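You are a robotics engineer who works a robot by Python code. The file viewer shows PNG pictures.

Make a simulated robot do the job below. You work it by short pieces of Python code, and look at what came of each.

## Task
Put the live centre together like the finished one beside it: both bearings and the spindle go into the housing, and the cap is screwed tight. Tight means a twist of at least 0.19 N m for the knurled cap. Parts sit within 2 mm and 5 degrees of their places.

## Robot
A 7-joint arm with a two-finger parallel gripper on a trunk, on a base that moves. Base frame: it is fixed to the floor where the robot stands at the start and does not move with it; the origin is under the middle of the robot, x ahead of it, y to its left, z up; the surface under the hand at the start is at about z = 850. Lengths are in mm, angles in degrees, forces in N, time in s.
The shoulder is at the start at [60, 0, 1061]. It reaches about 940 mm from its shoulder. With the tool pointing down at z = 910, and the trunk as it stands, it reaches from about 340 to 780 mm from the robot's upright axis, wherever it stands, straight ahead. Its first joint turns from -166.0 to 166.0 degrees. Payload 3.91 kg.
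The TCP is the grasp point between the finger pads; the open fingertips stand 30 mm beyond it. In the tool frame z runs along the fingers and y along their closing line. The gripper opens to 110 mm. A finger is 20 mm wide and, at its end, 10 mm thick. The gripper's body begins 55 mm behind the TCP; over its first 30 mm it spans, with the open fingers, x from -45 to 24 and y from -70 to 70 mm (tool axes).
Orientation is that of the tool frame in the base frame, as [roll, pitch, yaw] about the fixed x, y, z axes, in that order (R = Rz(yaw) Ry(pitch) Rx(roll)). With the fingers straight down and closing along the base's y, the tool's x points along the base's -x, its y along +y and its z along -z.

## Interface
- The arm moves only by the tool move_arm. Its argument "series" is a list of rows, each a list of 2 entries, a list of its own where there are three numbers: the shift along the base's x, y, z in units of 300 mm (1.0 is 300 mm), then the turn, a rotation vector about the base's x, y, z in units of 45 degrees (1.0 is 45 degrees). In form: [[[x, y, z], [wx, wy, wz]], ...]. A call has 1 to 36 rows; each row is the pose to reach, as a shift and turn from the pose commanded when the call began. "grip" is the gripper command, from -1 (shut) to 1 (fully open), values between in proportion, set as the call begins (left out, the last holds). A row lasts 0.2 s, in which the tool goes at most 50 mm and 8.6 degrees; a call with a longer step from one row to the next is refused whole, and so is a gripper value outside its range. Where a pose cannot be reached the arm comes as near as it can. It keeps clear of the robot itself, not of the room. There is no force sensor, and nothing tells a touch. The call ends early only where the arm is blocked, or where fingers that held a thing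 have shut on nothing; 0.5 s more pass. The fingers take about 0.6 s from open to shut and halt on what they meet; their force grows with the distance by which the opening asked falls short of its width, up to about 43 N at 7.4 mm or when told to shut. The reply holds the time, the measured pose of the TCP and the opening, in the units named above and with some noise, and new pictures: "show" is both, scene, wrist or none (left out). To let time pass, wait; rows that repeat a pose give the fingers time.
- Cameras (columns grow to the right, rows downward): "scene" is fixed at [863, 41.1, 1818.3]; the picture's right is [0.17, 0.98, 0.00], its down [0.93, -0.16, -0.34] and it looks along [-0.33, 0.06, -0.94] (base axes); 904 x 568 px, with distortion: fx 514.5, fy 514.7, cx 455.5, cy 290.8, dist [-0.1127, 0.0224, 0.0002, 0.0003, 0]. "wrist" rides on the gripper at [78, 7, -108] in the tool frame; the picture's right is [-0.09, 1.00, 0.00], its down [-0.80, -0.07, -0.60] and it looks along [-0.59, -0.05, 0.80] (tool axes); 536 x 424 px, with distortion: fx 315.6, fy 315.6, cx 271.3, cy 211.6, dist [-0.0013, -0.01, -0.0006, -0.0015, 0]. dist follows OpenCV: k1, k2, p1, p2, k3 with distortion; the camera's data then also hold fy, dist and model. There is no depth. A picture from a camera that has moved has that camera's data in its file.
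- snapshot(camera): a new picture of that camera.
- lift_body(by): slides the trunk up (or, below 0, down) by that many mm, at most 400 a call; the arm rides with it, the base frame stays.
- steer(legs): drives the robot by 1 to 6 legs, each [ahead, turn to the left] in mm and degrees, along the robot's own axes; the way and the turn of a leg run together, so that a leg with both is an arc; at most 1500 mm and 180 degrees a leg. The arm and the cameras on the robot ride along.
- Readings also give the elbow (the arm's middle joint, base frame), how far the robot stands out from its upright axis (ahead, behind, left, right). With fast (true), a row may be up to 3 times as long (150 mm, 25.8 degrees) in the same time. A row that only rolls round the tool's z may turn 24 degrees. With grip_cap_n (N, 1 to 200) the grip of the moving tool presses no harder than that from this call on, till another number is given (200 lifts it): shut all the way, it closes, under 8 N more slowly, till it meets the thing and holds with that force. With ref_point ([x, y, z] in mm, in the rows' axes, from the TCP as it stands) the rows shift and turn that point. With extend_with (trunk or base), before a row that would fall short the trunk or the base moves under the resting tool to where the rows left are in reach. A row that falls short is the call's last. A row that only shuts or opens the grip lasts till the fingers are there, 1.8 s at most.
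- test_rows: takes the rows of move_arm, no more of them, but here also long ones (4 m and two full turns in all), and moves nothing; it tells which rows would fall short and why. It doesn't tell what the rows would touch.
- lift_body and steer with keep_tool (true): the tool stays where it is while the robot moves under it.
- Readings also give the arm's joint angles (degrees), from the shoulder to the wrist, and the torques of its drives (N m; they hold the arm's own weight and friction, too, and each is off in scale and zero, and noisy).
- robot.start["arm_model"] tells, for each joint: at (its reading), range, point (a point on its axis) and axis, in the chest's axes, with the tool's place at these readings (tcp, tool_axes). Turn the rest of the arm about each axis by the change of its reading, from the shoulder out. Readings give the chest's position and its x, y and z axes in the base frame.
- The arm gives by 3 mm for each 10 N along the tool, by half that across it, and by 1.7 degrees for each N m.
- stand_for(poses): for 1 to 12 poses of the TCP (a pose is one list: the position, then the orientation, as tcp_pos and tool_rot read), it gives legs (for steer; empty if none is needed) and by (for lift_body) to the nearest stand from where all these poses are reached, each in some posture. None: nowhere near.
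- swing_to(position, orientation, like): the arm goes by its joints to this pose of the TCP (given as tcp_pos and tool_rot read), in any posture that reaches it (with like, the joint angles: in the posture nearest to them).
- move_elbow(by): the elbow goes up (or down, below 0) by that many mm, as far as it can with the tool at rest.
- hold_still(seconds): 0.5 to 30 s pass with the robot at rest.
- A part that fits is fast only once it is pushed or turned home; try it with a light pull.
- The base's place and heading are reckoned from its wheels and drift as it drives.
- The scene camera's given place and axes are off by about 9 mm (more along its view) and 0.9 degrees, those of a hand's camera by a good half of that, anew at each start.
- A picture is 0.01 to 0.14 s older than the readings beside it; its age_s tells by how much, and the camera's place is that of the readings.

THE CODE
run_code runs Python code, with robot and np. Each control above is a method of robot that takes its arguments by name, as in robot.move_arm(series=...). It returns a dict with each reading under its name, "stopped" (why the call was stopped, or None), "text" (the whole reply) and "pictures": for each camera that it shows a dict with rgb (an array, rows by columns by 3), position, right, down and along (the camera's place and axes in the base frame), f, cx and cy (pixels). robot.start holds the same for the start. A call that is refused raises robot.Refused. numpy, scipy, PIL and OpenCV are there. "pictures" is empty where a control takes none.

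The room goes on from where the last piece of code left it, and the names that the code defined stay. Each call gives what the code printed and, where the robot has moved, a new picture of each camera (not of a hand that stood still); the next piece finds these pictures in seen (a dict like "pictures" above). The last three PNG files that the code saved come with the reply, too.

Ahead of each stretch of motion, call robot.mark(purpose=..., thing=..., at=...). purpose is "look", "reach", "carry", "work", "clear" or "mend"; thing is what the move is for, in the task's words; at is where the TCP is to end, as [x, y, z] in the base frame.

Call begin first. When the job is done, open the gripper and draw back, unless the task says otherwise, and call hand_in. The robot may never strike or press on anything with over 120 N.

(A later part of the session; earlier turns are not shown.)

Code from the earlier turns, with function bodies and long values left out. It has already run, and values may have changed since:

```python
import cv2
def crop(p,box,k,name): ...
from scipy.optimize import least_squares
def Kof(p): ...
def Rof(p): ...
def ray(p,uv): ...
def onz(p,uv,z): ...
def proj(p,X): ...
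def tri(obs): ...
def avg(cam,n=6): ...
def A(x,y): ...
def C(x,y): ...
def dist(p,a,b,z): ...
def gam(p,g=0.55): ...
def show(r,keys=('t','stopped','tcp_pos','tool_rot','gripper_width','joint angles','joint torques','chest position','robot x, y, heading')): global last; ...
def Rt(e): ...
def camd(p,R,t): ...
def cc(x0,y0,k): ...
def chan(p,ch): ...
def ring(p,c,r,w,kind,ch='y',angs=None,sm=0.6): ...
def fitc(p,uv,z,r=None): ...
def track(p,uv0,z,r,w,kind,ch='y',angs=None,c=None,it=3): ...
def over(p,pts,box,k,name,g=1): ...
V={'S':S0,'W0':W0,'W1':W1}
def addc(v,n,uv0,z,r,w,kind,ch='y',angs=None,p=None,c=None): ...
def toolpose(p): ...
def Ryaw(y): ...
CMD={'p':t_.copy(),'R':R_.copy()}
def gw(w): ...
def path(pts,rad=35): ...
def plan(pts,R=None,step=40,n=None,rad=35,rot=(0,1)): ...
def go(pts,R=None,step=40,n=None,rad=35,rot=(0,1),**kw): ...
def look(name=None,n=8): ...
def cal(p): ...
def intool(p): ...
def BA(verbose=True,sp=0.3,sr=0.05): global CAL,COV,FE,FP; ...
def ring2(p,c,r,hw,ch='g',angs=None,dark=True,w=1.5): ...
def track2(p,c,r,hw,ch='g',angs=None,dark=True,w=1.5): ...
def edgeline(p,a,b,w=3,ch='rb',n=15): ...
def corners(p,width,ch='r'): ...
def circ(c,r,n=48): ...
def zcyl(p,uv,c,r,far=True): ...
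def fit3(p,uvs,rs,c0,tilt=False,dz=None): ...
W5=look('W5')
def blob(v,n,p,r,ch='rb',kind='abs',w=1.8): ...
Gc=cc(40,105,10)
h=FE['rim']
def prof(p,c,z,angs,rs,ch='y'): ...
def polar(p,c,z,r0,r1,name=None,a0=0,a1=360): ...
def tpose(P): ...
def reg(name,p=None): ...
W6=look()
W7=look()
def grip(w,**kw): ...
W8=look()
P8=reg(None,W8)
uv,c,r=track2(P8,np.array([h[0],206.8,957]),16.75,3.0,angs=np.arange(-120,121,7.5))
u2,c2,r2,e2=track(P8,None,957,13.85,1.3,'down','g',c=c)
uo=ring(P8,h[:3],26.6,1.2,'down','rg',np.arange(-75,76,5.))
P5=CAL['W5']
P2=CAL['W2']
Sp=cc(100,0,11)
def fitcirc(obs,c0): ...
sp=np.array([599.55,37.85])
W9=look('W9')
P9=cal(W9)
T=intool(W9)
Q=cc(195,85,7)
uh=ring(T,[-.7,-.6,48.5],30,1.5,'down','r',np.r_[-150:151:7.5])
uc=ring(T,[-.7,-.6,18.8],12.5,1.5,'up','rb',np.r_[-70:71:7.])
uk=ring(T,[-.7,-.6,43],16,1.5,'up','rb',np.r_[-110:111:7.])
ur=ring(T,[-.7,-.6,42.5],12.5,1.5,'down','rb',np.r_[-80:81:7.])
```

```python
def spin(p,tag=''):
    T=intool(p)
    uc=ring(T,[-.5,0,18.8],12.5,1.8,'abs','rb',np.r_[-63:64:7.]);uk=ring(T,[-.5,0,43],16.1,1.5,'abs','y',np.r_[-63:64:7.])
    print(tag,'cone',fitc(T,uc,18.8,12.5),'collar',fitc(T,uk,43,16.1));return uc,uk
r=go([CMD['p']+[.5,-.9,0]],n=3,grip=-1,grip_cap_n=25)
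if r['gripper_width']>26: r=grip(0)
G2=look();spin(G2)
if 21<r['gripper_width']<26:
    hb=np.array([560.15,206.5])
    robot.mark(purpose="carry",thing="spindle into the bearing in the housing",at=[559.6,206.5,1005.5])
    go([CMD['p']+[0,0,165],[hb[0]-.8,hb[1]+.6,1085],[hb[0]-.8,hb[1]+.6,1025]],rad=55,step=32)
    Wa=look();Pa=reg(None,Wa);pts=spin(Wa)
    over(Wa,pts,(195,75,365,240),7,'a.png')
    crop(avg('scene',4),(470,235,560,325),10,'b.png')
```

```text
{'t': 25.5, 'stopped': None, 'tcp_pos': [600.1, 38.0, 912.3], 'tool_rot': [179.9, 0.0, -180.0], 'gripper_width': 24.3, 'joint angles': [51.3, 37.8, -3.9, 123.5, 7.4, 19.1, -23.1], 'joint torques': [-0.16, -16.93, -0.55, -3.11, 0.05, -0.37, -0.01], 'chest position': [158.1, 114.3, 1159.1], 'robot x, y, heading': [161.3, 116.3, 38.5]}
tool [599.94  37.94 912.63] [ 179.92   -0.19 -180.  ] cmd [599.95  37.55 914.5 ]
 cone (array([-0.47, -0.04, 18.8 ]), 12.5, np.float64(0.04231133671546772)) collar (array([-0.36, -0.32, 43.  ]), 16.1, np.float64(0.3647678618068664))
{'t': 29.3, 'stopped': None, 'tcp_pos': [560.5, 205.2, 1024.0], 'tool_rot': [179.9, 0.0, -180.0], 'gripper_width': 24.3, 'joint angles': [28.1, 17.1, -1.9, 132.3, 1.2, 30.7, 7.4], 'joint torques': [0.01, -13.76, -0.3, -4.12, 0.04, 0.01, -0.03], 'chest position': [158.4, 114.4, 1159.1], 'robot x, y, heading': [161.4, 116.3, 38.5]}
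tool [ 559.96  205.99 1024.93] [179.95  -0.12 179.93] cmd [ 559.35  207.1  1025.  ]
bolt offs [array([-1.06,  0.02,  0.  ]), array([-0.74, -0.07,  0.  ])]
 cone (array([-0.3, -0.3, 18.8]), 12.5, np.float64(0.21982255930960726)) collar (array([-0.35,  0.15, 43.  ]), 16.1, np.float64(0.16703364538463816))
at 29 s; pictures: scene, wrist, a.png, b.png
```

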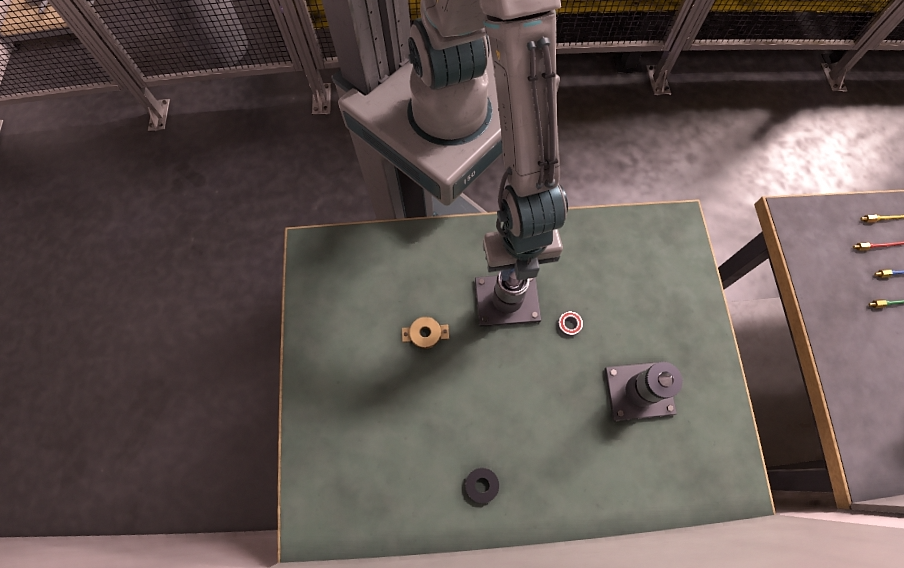

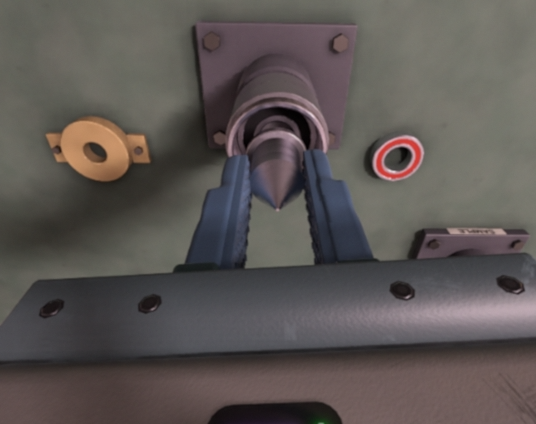

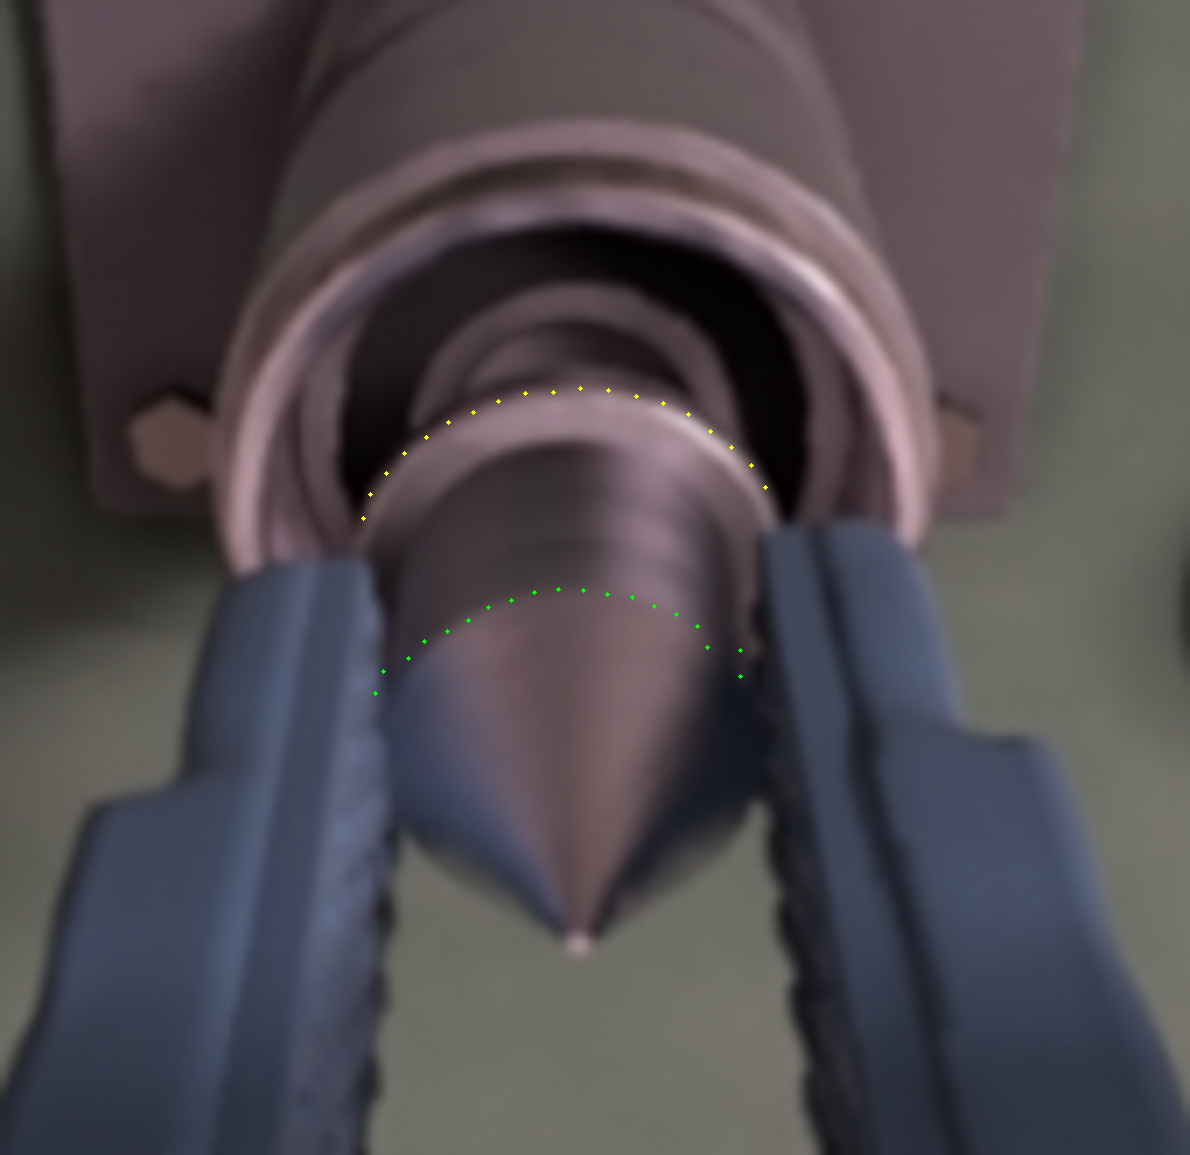

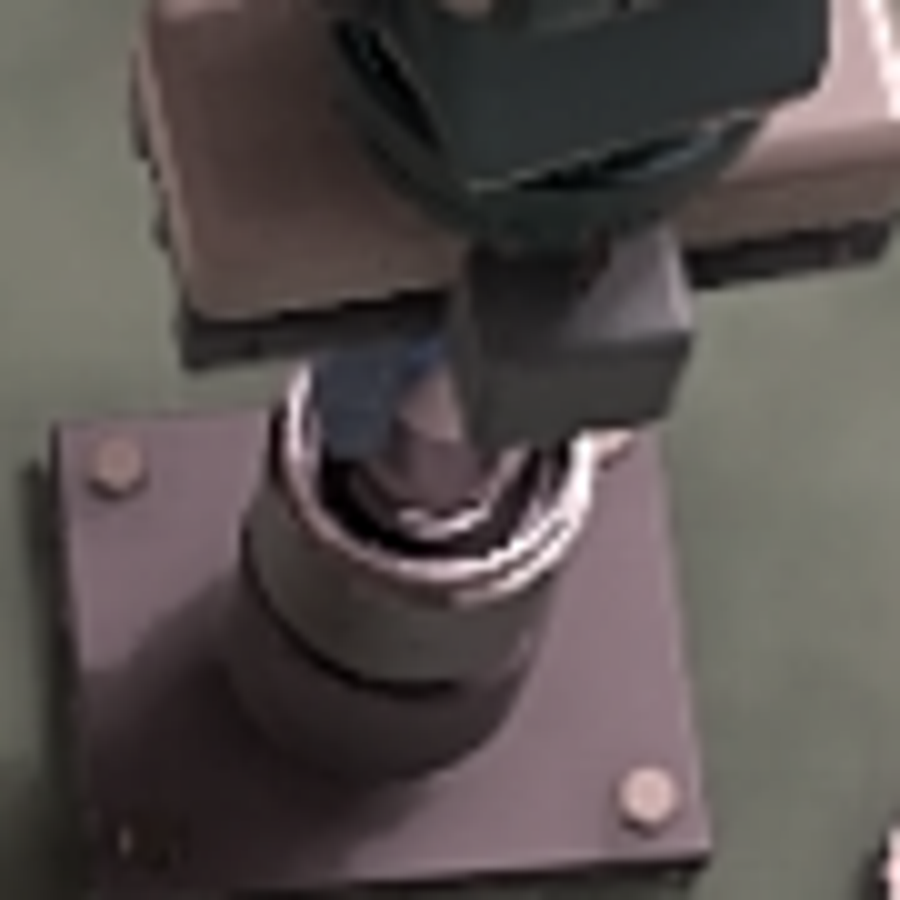

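```python
REFF={'b1':(FE['b1'][:3],5.6,1.8,'down','rb',None),'b2':(FE['b2'][:3],5.6,1.8,'down','rb',None),
 'red':(FE['red'][:3],18,4,'min','g',np.arange(-50,200,7.5)),
 'sh':(np.array([560.4,206.7,965]),29.1,1.7,'down','rg',np.arange(115,246,5.)),
 'hold':(np.array([599.7,37.9,864.5]),30,2.5,'down','rb',np.arange(15,66,5.))}
def feats(P,names):
    o={}
    for n in names:
        c,r,w,k,ch,an=REFF[n];uv=ring(P,c,r,w,k,ch,an)
        for i in range(2): c=fitc(P,uv,c[2],r)[0];uv=ring(P,c,r,w,k,ch,an)
        o[n]=uv
    return o
f8=feats(P8,REFF);REFC={n:fitc(P8,uv,REFF[n][0][2]) for n,uv in f8.items()};print(REFC)
def reg(p,names=('b1','b2','red','sh','hold')):
    P=cal(p);f=feats(P,names);R0=Rof(P);ds={n:ray(P,uv) for n,uv in f.items()}
    def res(x):
        Rw=cv2.Rodrigues(np.radians(x[3:]))[0];t=P['position']+x[:3];o=[x[:3]/.7,x[3:]/.05]
        for n,d in ds.items():
            c,r,_=REFC[n];D=d@Rw.T;l=(c[2]-t[2])/D[:,2];o.append((np.linalg.norm(t[:2]+D[:,:2]*l[:,None]-c[:2],axis=1)-r)/.35)
        return np.concatenate(o)
    x=least_squares(res,np.zeros(6),loss='soft_l1').x
    Pn=camd(P,cv2.Rodrigues(np.radians(x[3:]))[0]@R0,P['position']+x[:3]);print('reg',x,'tool',tpose(Pn)[1],'minus cmd',tpose(Pn)[1]-p['cmd']['p']);return Pn
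for p in (W5,W6,W7,W8): reg(p)
Pa=reg(Wa);Ra,ta=tpose(Pa);T=intool(Wa)
an=np.arange(110,251,7.)
for P in(P8,Pa):
    u=ring(P,[560.4,206.5,956],13.75,1.3,'down','r',an);u2=ring(P,[560.4,206.5,956],19.75,1.3,'up','r',np.r_[70:120:6.,240:290:6.]);print('race',fitc(P,u,956,13.75),fitc(P,u2,956))
uk=ring(T,[-.5,0,43],16.1,1.5,'down','r',np.r_[-70:71:7.]);ur=ring(T,[-.5,0,42.5],12.3,1.5,'up','r',np.r_[-60:10:7.])
print('collar',fitc(T,uk,43),fitc(T,uk,43,16.1),'root',fitc(T,ur,42.5,12.2))
print('tip',onz(T,cc(195,75,7)(578,946),-2.5))
print('tail world',ta+Ra@[-.4,0,61])
```

```text
{'b1': (array([518.11, 162.42, 866.83]), np.float64(5.675616594929389), np.float64(0.11359541334020218)), 'b2': (array([526.62, 257.24, 869.86]), np.float64(5.470738948987251), np.float64(0.13548129707082124)), 'red': (array([628.59, 315.91, 863.94]), np.float64(18.123741843910786), np.float64(0.08139990910752815)), 'sh': (array([561.17, 206.4 , 965.  ]), np.float64(29.675078259637665), np.float64(0.06604785351241027)), 'hold': (array([598.14,  38.02, 864.5 ]), np.float64(31.15283865915503), np.float64(0.04800120535988839))}
reg [ 0.19 -0.03 -1.76 -0.05 -0.04 -0.04] tool [ 559.53  205.87 1030.04] minus cmd [ 0.66 -1.47 -2.4 ]
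reg [ 0.81 -0.58 -0.49 -0.03  0.01 -0.11] tool [ 559.07  206.75 1013.69] minus cmd [ 0.9  -1.13 -2.25]
reg [ 0.43 -0.38 -0.67 -0.07 -0.01  0.02] tool [ 558.83  206.74 1007.19] minus cmd [ 0.91 -0.75 -0.95]
reg [-0.01 -0.01 -0.    0.   -0.    0.  ] tool [ 559.2   206.64 1003.85] minus cmd [ 1.28 -0.75 -2.29]
reg [ 1.18 -0.31 -1.03 -0.01 -0.01  0.06] tool [ 561.16  205.73 1023.91] minus cmd [ 1.81 -1.37 -1.09]
race (array([560.56, 206.48, 956.  ]), 13.75, np.float64(0.05276963135034585)) (array([560.32, 206.36, 956.  ]), np.float64(19.7767079503192), np.float64(0.06836421212487132))
race (array([560.36, 206.67, 956.  ]), 13.75, np.float64(0.10723793977486729)) (array([560.47, 206.49, 956.  ]), np.float64(19.778896047312433), np.float64(0.08661328495620779))
collar (array([-1.28,  0.09, 43.  ]), np.float64(16.895386433233554), np.float64(0.10405076054578544)) (array([-0.33,  0.13, 43.  ]), 16.1, np.float64(0.1981057641578836)) root (array([-0.23, -0.39, 42.5 ]), 12.2, np.float64(0.03969968537551338))
tip [ 0.05  0.06 -2.5 ]
tail world [561.44 205.77 962.91]
at 29 s; pictures: none, as the robot has not moved
```

```python
go([CMD['p']+[-1.0,.5,-4],CMD['p']+[-1.0,.5,-10.5]],n=5,rad=2)
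Wb=look();Pb=reg(Wb);pts=spin(Wb);Rb,tb=tpose(Pb);print('tail world',tb+Rb@[-.45,0,61])
over(Wb,pts+[proj(intool(Wb),[.05,.06,-2.5])],(195,75,365,240),6,'a.png')
```

```text
{'t': 30.7, 'stopped': None, 'tcp_pos': [557.7, 206.9, 1012.9], 'tool_rot': [180.0, 0.2, -180.0], 'gripper_width': 24.3, 'joint angles': [27.8, 18.4, -1.9, 133.0, 1.2, 28.4, 7.6], 'joint torques': [-0.38, -13.06, -0.1, -3.0, 0.11, 0.32, -0.02], 'chest position': [158.4, 114.3, 1159.1], 'robot x, y, heading': [161.4, 116.4, 38.5]}
tool [ 560.04  206.79 1013.16] [-179.93   -0.03 -179.99] cmd [ 558.35  207.6  1014.5 ]
reg [-0.57  0.02 -0.22  0.05 -0.07 -0.03] tool [ 559.59  206.86 1013.03] minus cmd [ 1.24 -0.74 -1.47]
 cone (array([-0.24, -0.48, 18.8 ]), 12.5, np.float64(0.1921880391654014)) collar (array([-0.3 ,  0.18, 43.  ]), 16.1, np.float64(0.149559589621024))
tail world [560.08 206.84 952.03]
Traceback (most recent call last):
  File "code26", line 4, in <module>
    over(Wb,pts+[proj(intool(Wb),[.05,.06,-2.5])],(195,75,365,240),6,'a.png')
            ~~~^~~~~~~~~~~~~~~~~~~~~~~~~~~~~~~~~~
TypeError: can only concatenate tuple (not "list") to tuple
at 31 s; pictures: scene, wrist
```

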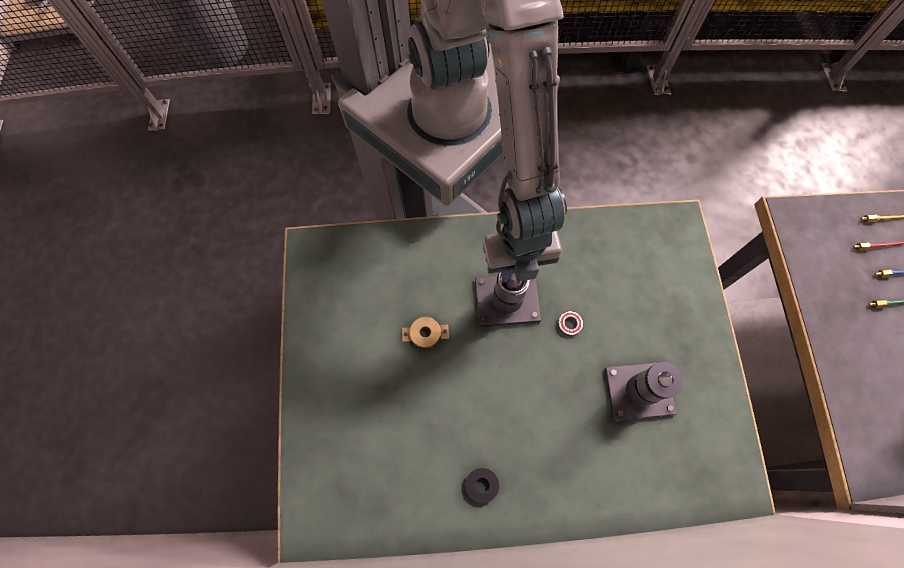

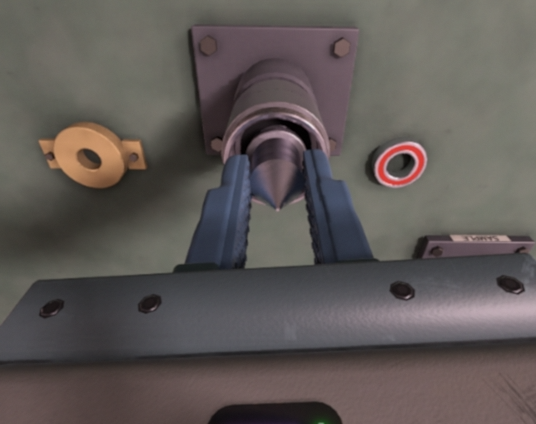

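```python
go([CMD['p']+[.1,-.1,-8.6]],n=4)
Wc=look();Pc=reg(Wc);pts=list(spin(Wc))
over(Wc,pts+[proj(intool(Wc),[.05,.06,-2.5])],(195,75,365,240),6,'a.png')
```

```text
{'t': 31.6, 'stopped': None, 'tcp_pos': [558.8, 207.7, 1005.8], 'tool_rot': [180.0, 0.0, -180.0], 'gripper_width': 24.3, 'joint angles': [28.0, 19.7, -1.8, 133.1, 1.4, 27.4, 7.4], 'joint torques': [0.18, -13.23, -0.09, -3.6, 0.08, -0.05, -0.03], 'chest position': [158.4, 114.4, 1159.0], 'robot x, y, heading': [161.3, 116.3, 38.5]}
tool [ 559.15  207.56 1006.53] [ 179.97   -0.2  -179.85] cmd [ 558.45  207.5  1005.9 ]
reg [ 0.54 -0.64 -1.39 -0.02 -0.04 -0.15] tool [ 559.75  206.71 1005.19] minus cmd [ 1.3  -0.79 -0.71]
 cone (array([-0.3 , -0.09, 18.8 ]), 12.5, np.float64(0.06571860135679763)) collar (array([-0.46,  0.19, 43.  ]), 16.1, np.float64(0.05975213446046013))
at 32 s; pictures: scene, wrist, a.png
```

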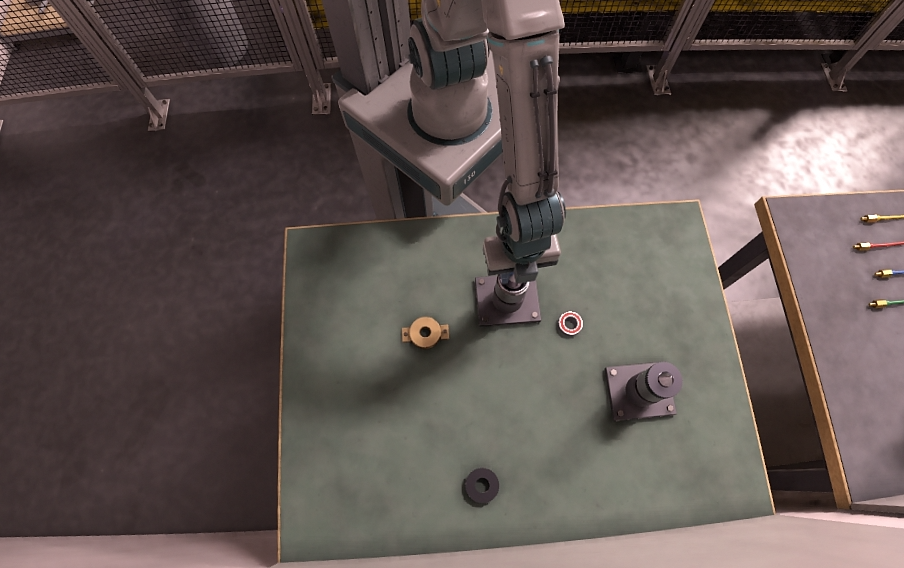

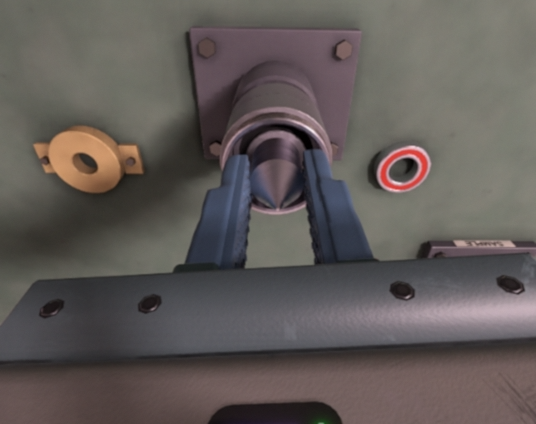

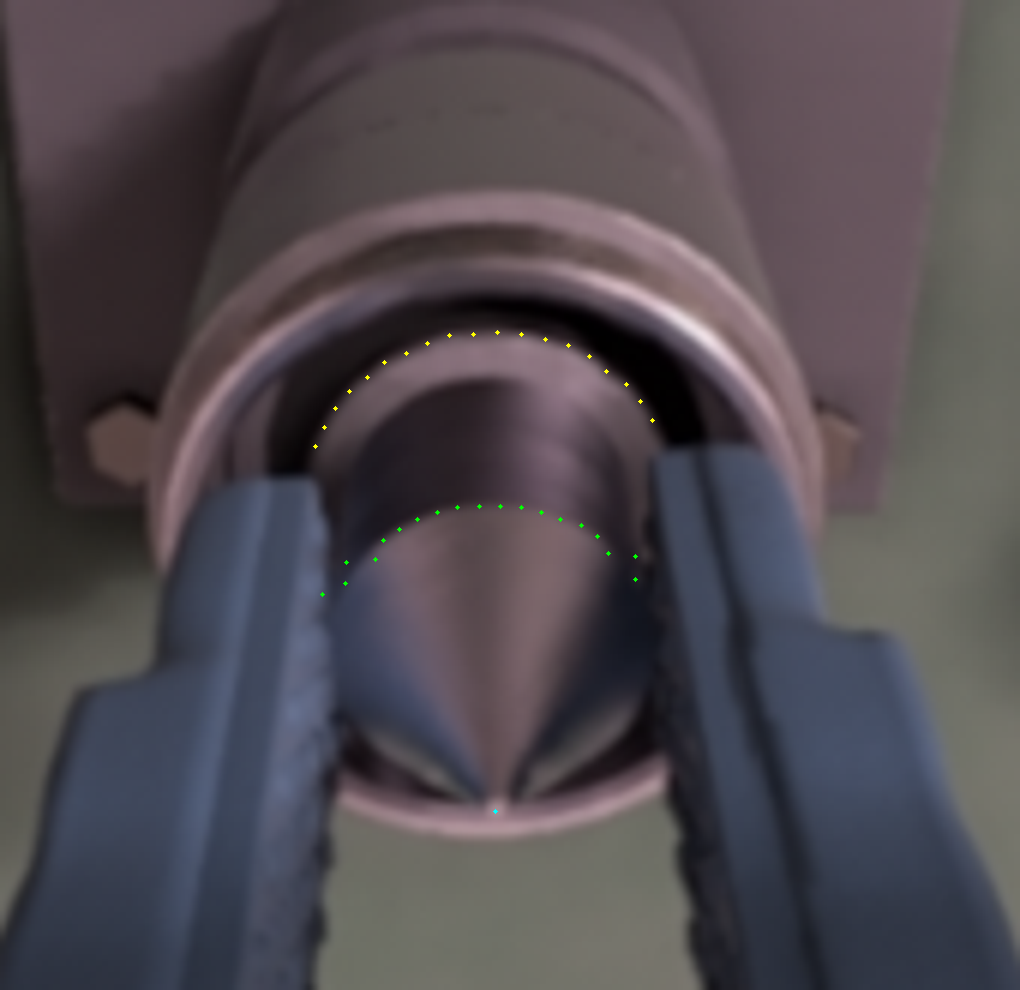

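```python
robot.mark(purpose="clear",thing="spindle",at=list(map(float,CMD['p'])))
grip(66)
Wd=look();Pd=reg(Wd,('b1','b2','sh','hold'))
uk=ring(Pd,[560.2,206.6,961.5],16.1,1.5,'down','r',np.r_[100:261:7.]);uc=ring(Pd,[560.2,206.6,985.5],12.5,1.8,'down','r',np.r_[130:231:7.])
print('collar',fitc(Pd,uk,961.5,16.1),'cone',fitc(Pd,uc,985.7,12.5));spin(Wd)
over(Wd,[uk,uc,proj(intool(Wd),[.05,.06,-2.5])],(195,75,365,240),7,'a.png')
```

```text
{'t': 32.2, 'stopped': None, 'tcp_pos': [558.8, 207.8, 1005.5], 'tool_rot': [180.0, 0.0, -180.0], 'gripper_width': 66.3, 'joint angles': [28.0, 19.7, -1.8, 133.0, 1.4, 27.3, 7.4], 'joint torques': [0.05, -12.92, -0.27, -3.6, 0.02, -0.08, -0.03], 'chest position': [158.2, 114.4, 1159.1], 'robot x, y, heading': [161.3, 116.3, 38.5]}
tool [ 559.2   207.57 1006.27] [ 179.96   -0.17 -179.85] cmd [ 558.45  207.5  1005.9 ]
reg [ 0.54 -0.68 -1.26  0.01 -0.01 -0.08] tool [ 559.76  206.79 1005.02] minus cmd [ 1.31 -0.71 -0.88]
collar (array([560.34, 206.88, 961.5 ]), 16.1, np.float64(0.12355340804579029)) cone (array([560.11, 206.7 , 985.7 ]), 12.5, np.float64(0.03881716918631817))
 cone (array([-0.13, -0.19, 18.8 ]), 12.5, np.float64(0.06734182651666387)) collar (array([-0.47,  0.12, 43.  ]), 16.1, np.float64(0.07877196655779883))
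at 32 s; pictures: scene, wrist, a.png
```

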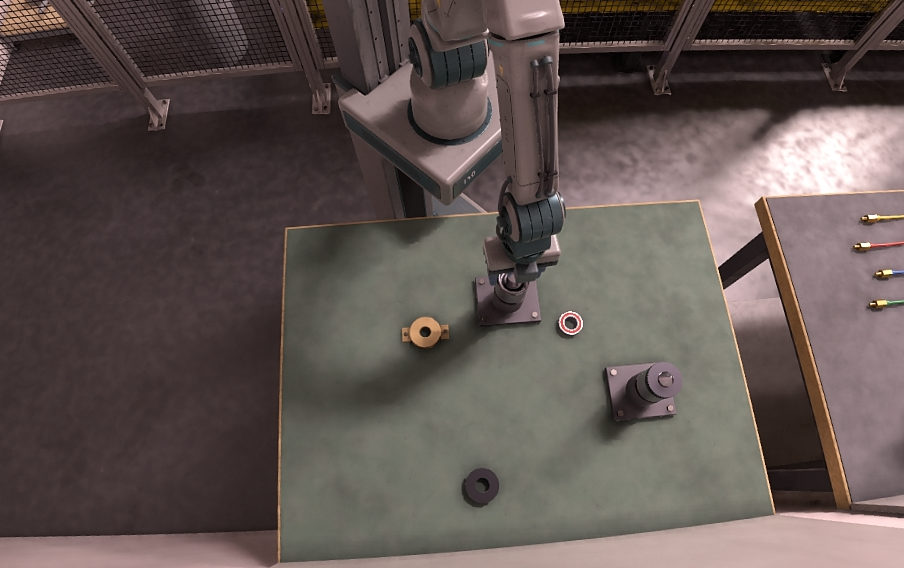

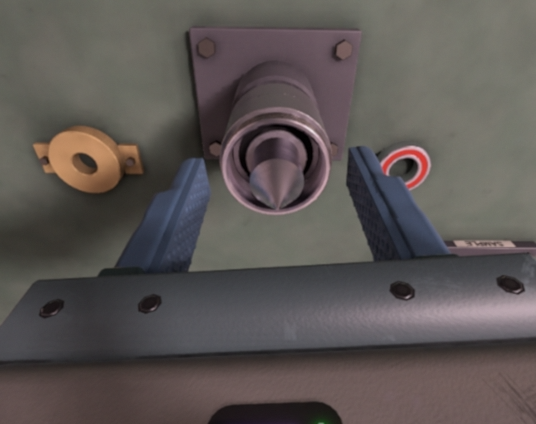

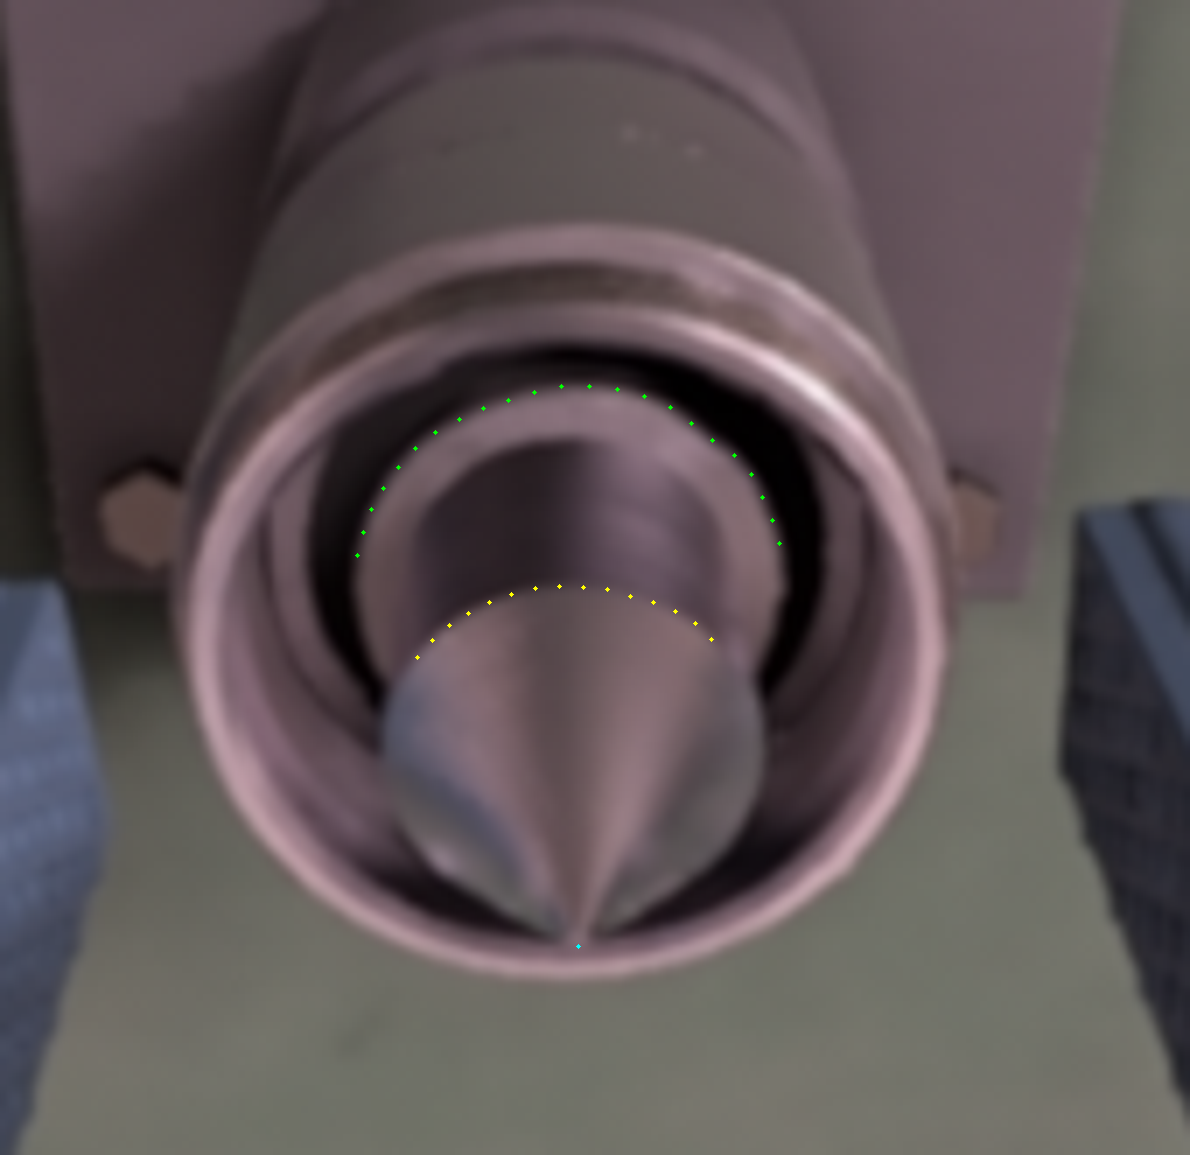

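```python
robot.mark(purpose="reach",thing="large-bore bearing",at=[628.8,317,887.5])
go([CMD['p']+[0,0,62],[610,287,1068],[628.6,317.5,1010],[628.6,317.5,888.6]],rad=32,step=32)
We=look();T=intool(We)
uv,c,r=track2(T,onz(T,(279,178),23.5),18,2.6,w=2)
print(fit3(T,[uv],[18],c),fit3(T,[uv],[18],c,True))
over(We,[uv],(180,100,380,260),6,'a.png')
```

```text
{'t': 35.8, 'stopped': None, 'tcp_pos': [629.4, 318.2, 886.3], 'tool_rot': [180.0, 0.0, -180.0], 'gripper_width': 66.3, 'joint angles': [17.7, 44.5, 0.7, 114.3, -1.3, 21.3, 22.3], 'joint torques': [0.24, -19.13, -0.22, -3.15, 0.01, -0.11, -0.04], 'chest position': [158.2, 114.4, 1159.0], 'robot x, y, heading': [161.4, 116.3, 38.5]}
tool [629.86 317.49 887.22] [ 179.99   -0.13 -179.94] cmd [628.6 317.5 888.6]
ring [ 0.92  0.02 23.5 ] 18.07 0.199 48
(array([ 1.19,  0.02, 23.  ]), array([], dtype=float64), np.float64(0.18065113206178474)) (array([ 1.06,  0.09, 23.75]), array([-2.56, -1.23]), np.float64(0.17393884588990183))
at 36 s; pictures: scene, wrist, a.png
```

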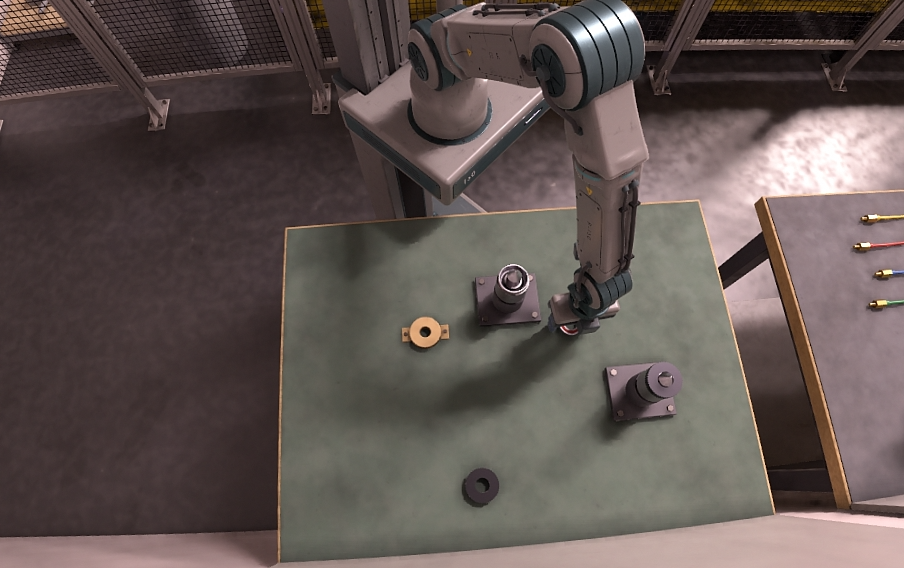

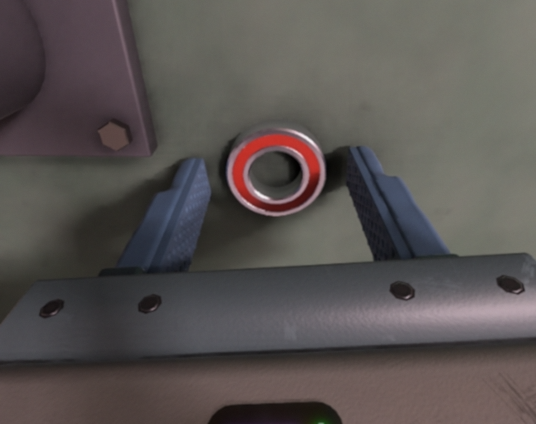

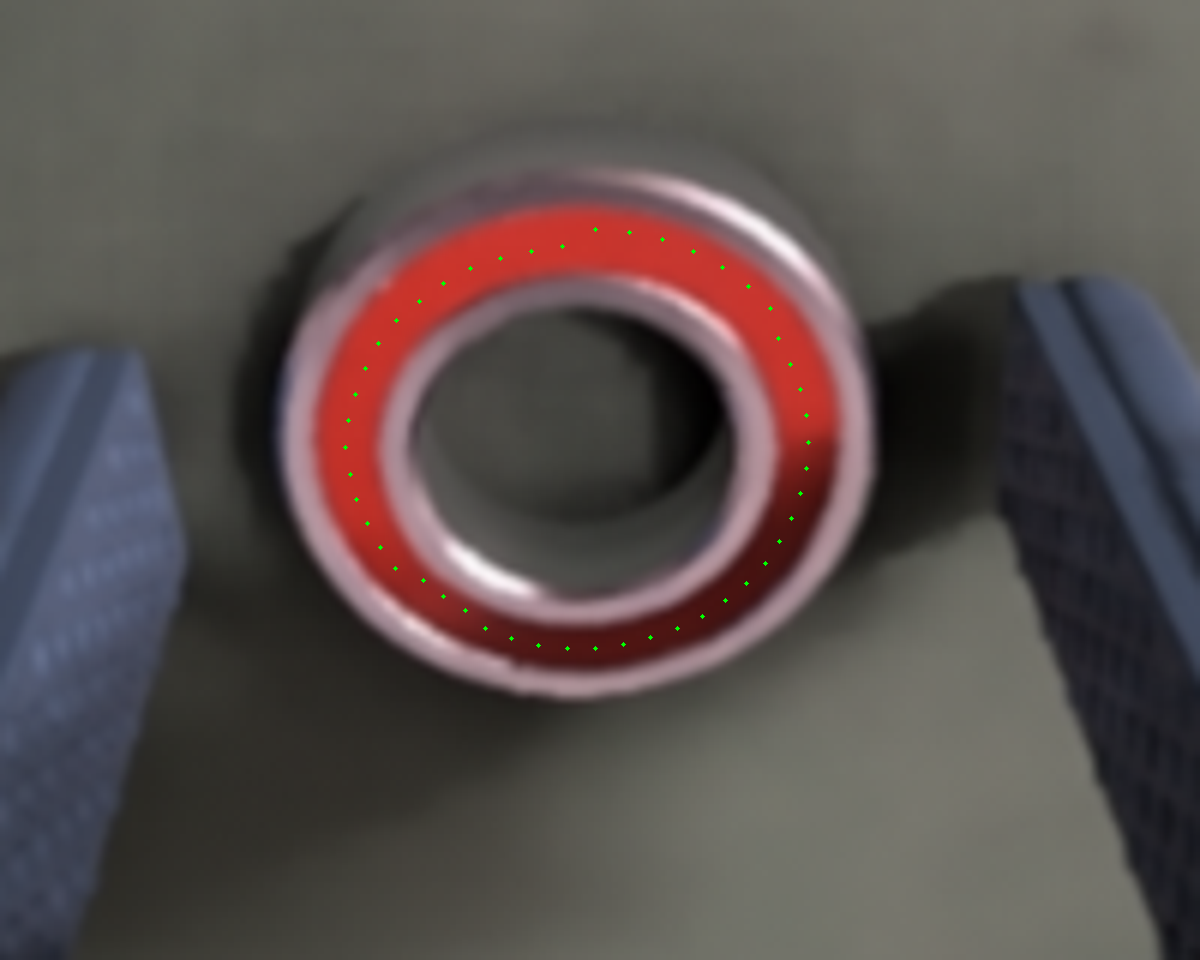

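```python
def redfit(p):
    T=intool(p);uv,c,r=track2(T,np.array([1.,0,23.3]),18,2.4,ch='rg',dark=False,w=1.6)
    a=fit3(T,[uv],[18],c);print(a,fit3(T,[uv],[18],c,True));return a[0],uv
redfit(We)
r=grip(0,grip_cap_n=25);G3=look();cb,_=redfit(G3)
if 44<r['gripper_width']<48:
    tx=560.1+cb[0]-1.2
    robot.mark(purpose="carry",thing="large-bore bearing over the spindle into the housing",at=[float(tx+1.2),206.7,1005.5])
    go([CMD['p']+[0,0,192],[tx,207.0,1081],[tx,207.0,1031]],rad=35,step=32)
    Wf=look();Pf=reg(Wf,('b1','b2','sh','hold'));cb,uv=redfit(Wf);R_,t_=tpose(Pf);print('bearing world',t_+R_@cb)
    over(Wf,[uv],(195,75,365,240),7,'a.png')
```

```text
ring [ 1.11 -0.08 23.3 ] 17.99 0.06 48
(array([ 1.09, -0.08, 23.34]), array([], dtype=float64), np.float64(0.05892032082696019)) (array([ 0.82, -0.1 , 23.87]), array([-0.85, -0.11]), np.float64(0.052917856693147414))
{'t': 37.1, 'stopped': None, 'tcp_pos': [630.5, 318.0, 886.0], 'tool_rot': [180.0, 0.1, -180.0], 'gripper_width': 45.8, 'joint angles': [17.6, 44.4, 0.7, 114.3, -1.3, 21.4, 22.3], 'joint torques': [0.23, -19.49, 0.12, -2.64, 0.05, -0.09, -0.07], 'chest position': [158.1, 114.4, 1159.0], 'robot x, y, heading': [161.3, 116.3, 38.5]}
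tool [629.97 318.36 887.85] [ 179.93   -0.18 -179.91] cmd [628.6 317.5 888.6]
ring [ 1.75  0.02 23.3 ] 17.93 0.044 48
(array([ 1.49,  0.01, 23.76]), array([], dtype=float64), np.float64(0.04468389159791997)) (array([ 1.34, -0.01, 24.07]), array([-0.48,  0.22]), np.float64(0.04135698512347652))
{'t': 40.9, 'stopped': None, 'tcp_pos': [560.1, 206.7, 1028.1], 'tool_rot': [180.0, 0.0, -180.0], 'gripper_width': 45.8, 'joint angles': [27.3, 16.7, -2.6, 132.1, 1.5, 31.3, 7.2], 'joint torques': [-0.34, -12.43, -0.19, -4.46, 0.07, -0.12, 0.04], 'chest position': [158.2, 114.4, 1159.0], 'robot x, y, heading': [161.4, 116.3, 38.5]}
tool [ 561.42  206.4  1027.92] [179.98  -0.2  179.97] cmd [ 560.39  207.   1031.  ]
reg [-0.15 -0.23 -0.49  0.02 -0.03  0.06] tool [ 561.32  206.28 1027.48] minus cmd [ 0.93 -0.72 -3.52]
ring [ 1.73  0.01 23.3 ] 17.94 0.039 48
(array([ 1.49, -0.01, 23.72]), array([], dtype=float64), np.float64(0.038296876535989455)) (array([ 1.33, -0.01, 24.04]), array([-0.5 , -0.09]), np.float64(0.03915239685010441))
bearing world [ 559.76  206.29 1003.77]
at 41 s; pictures: scene, wrist, a.png
```

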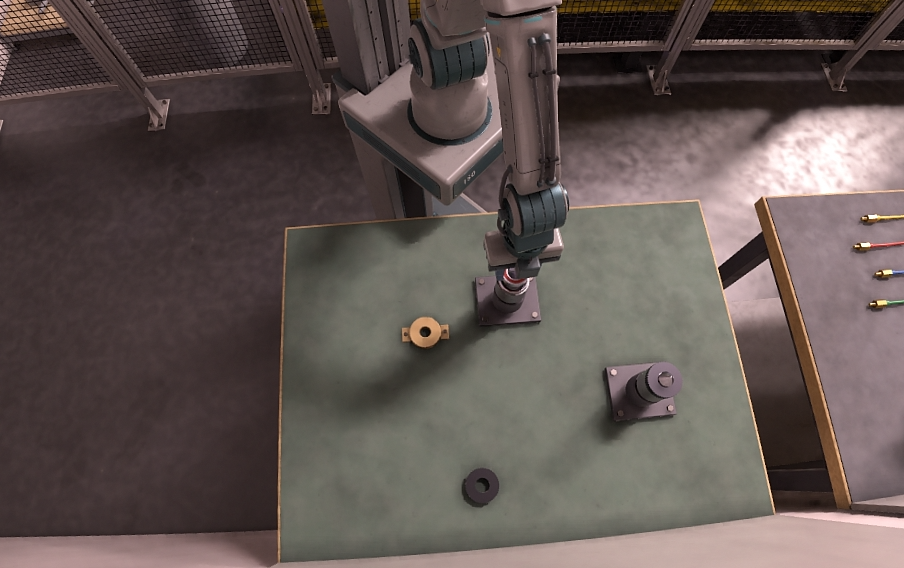

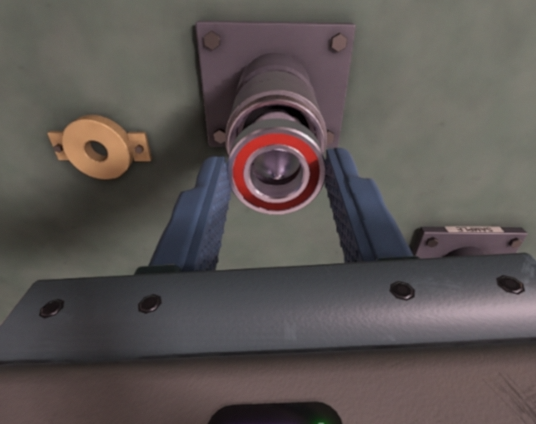

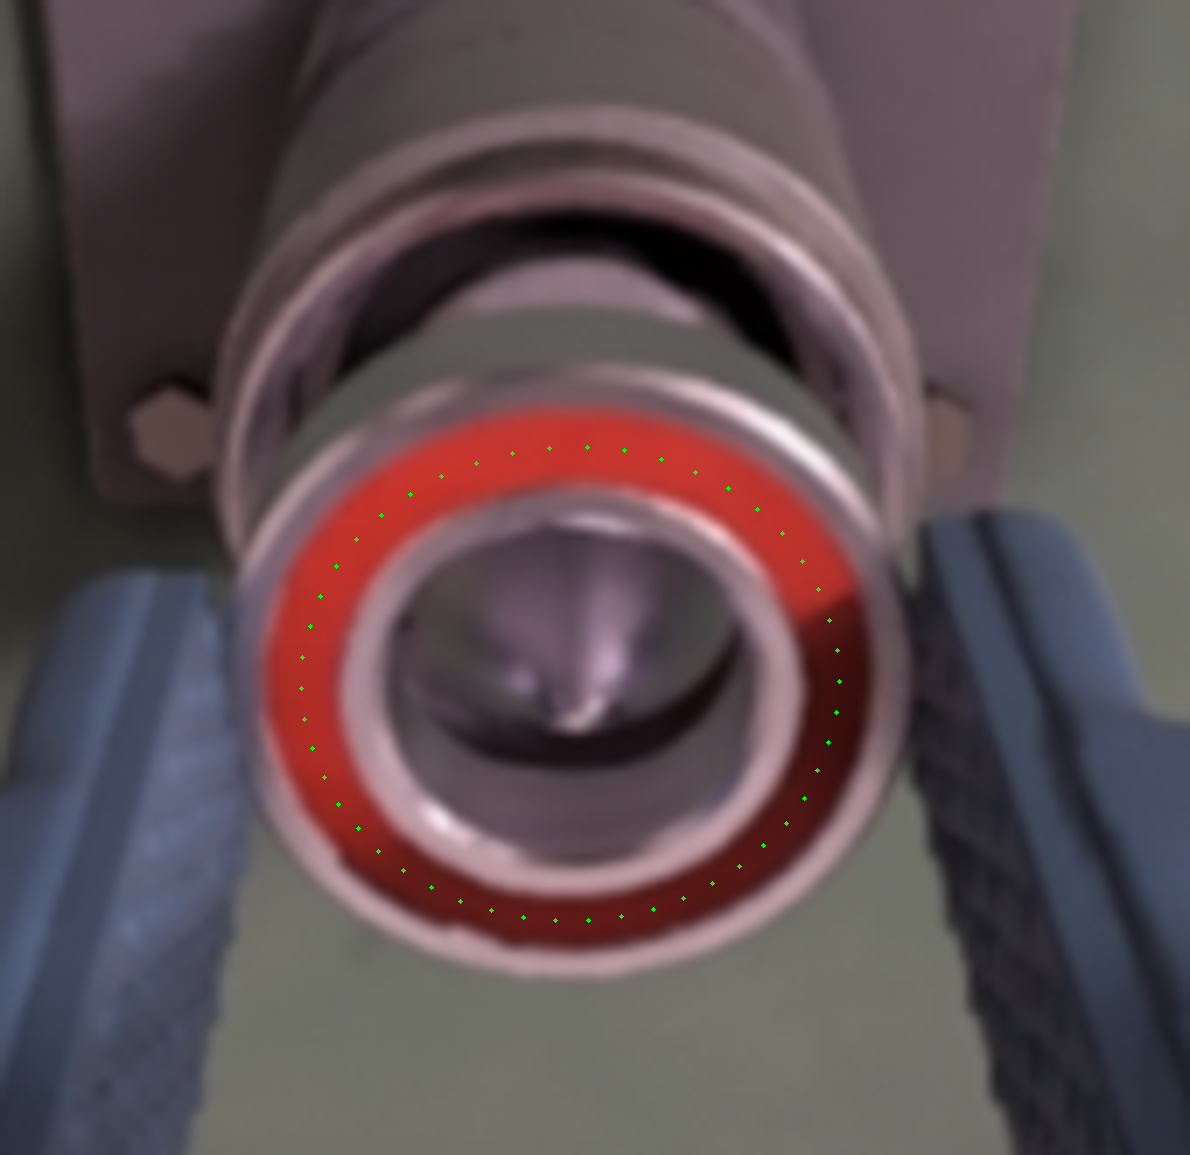

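```python
go([CMD['p']+[.35,.35,-4],CMD['p']+[.35,.35,-16.8]],n=5,rad=2)
Wg=look();Pg=reg(Wg,('b1','b2','sh','hold'));cb,uv=redfit(Wg);R_,t_=tpose(Pg);bw=t_+R_@cb;print('bearing world',bw)
e=np.array([560.1,206.65])-bw[:2];print(e)
if np.linalg.norm(e)<.6 and abs(cb[2]-23.7)<.6:
    go([CMD['p']+[e[0]*.8,e[1]*.8,-1.5],[CMD['p'][0]+e[0]*.8,CMD['p'][1]+e[1]*.8,1006.3]],n=4,rad=1)
    Wg=look();Pg=reg(Wg,('b1','b2','sh','hold'));cb,uv=redfit(Wg);R_,t_=tpose(Pg);bw=t_+R_@cb;print('bearing world',bw)
over(Wg,[uv],(195,75,365,240),6,'a.png')
```

```text
{'t': 42.1, 'stopped': None, 'tcp_pos': [561.3, 206.0, 1013.7], 'tool_rot': [180.0, 0.1, -180.0], 'gripper_width': 45.8, 'joint angles': [27.4, 18.8, -2.5, 132.5, 1.7, 28.8, 7.0], 'joint torques': [0.0, -13.24, -0.29, -3.92, 0.06, -0.13, -0.05], 'chest position': [158.2, 114.4, 1159.0], 'robot x, y, heading': [161.3, 116.3, 38.5]}
tool [ 561.04  207.11 1013.6 ] [-179.98   -0.15 -179.89] cmd [ 560.74  207.35 1014.2 ]
reg [ 0.71 -0.26 -0.73  0.03  0.01 -0.07] tool [ 561.73  206.83 1012.86] minus cmd [ 0.99 -0.52 -1.34]
ring [ 1.72  0.   23.3 ] 17.94 0.055 48
(array([ 1.46, -0.01, 23.75]), array([], dtype=float64), np.float64(0.0543899583564027)) (array([ 1.28, -0.02, 24.11]), array([-0.57, -0.04]), np.float64(0.056641315819025095))
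bearing world [560.2  206.82 989.11]
[-0.1  -0.17]
{'t': 43.2, 'stopped': None, 'tcp_pos': [561.8, 207.1, 1005.2], 'tool_rot': [179.9, 0.1, -180.0], 'gripper_width': 45.8, 'joint angles': [27.7, 19.9, -2.3, 132.8, 2.0, 27.4, 6.5], 'joint torques': [0.78, -12.87, -1.09, -3.17, -0.23, 0.15, 0.01], 'chest position': [158.3, 114.7, 1159.0], 'robot x, y, heading': [161.4, 116.4, 38.5]}
tool [ 561.05  205.71 1005.77] [ 179.89   -0.08 -179.92] cmd [ 560.66  207.21 1006.3 ]
reg [ 0.63  0.54 -1.02  0.03  0.02  0.  ] tool [ 561.64  206.31 1004.73] minus cmd [ 0.98 -0.9  -1.57]
ring [ 1.7   0.02 23.3 ] 17.97 0.06 48
(array([ 1.56,  0.01, 23.56]), array([], dtype=float64), np.float64(0.0615471060688364)) (array([ 1.46,  0.01, 23.74]), array([-0.35, -0.13]), np.float64(0.07743203163696144))
bearing world [560.04 206.38 981.17]
at 43 s; pictures: scene, wrist, a.png
```

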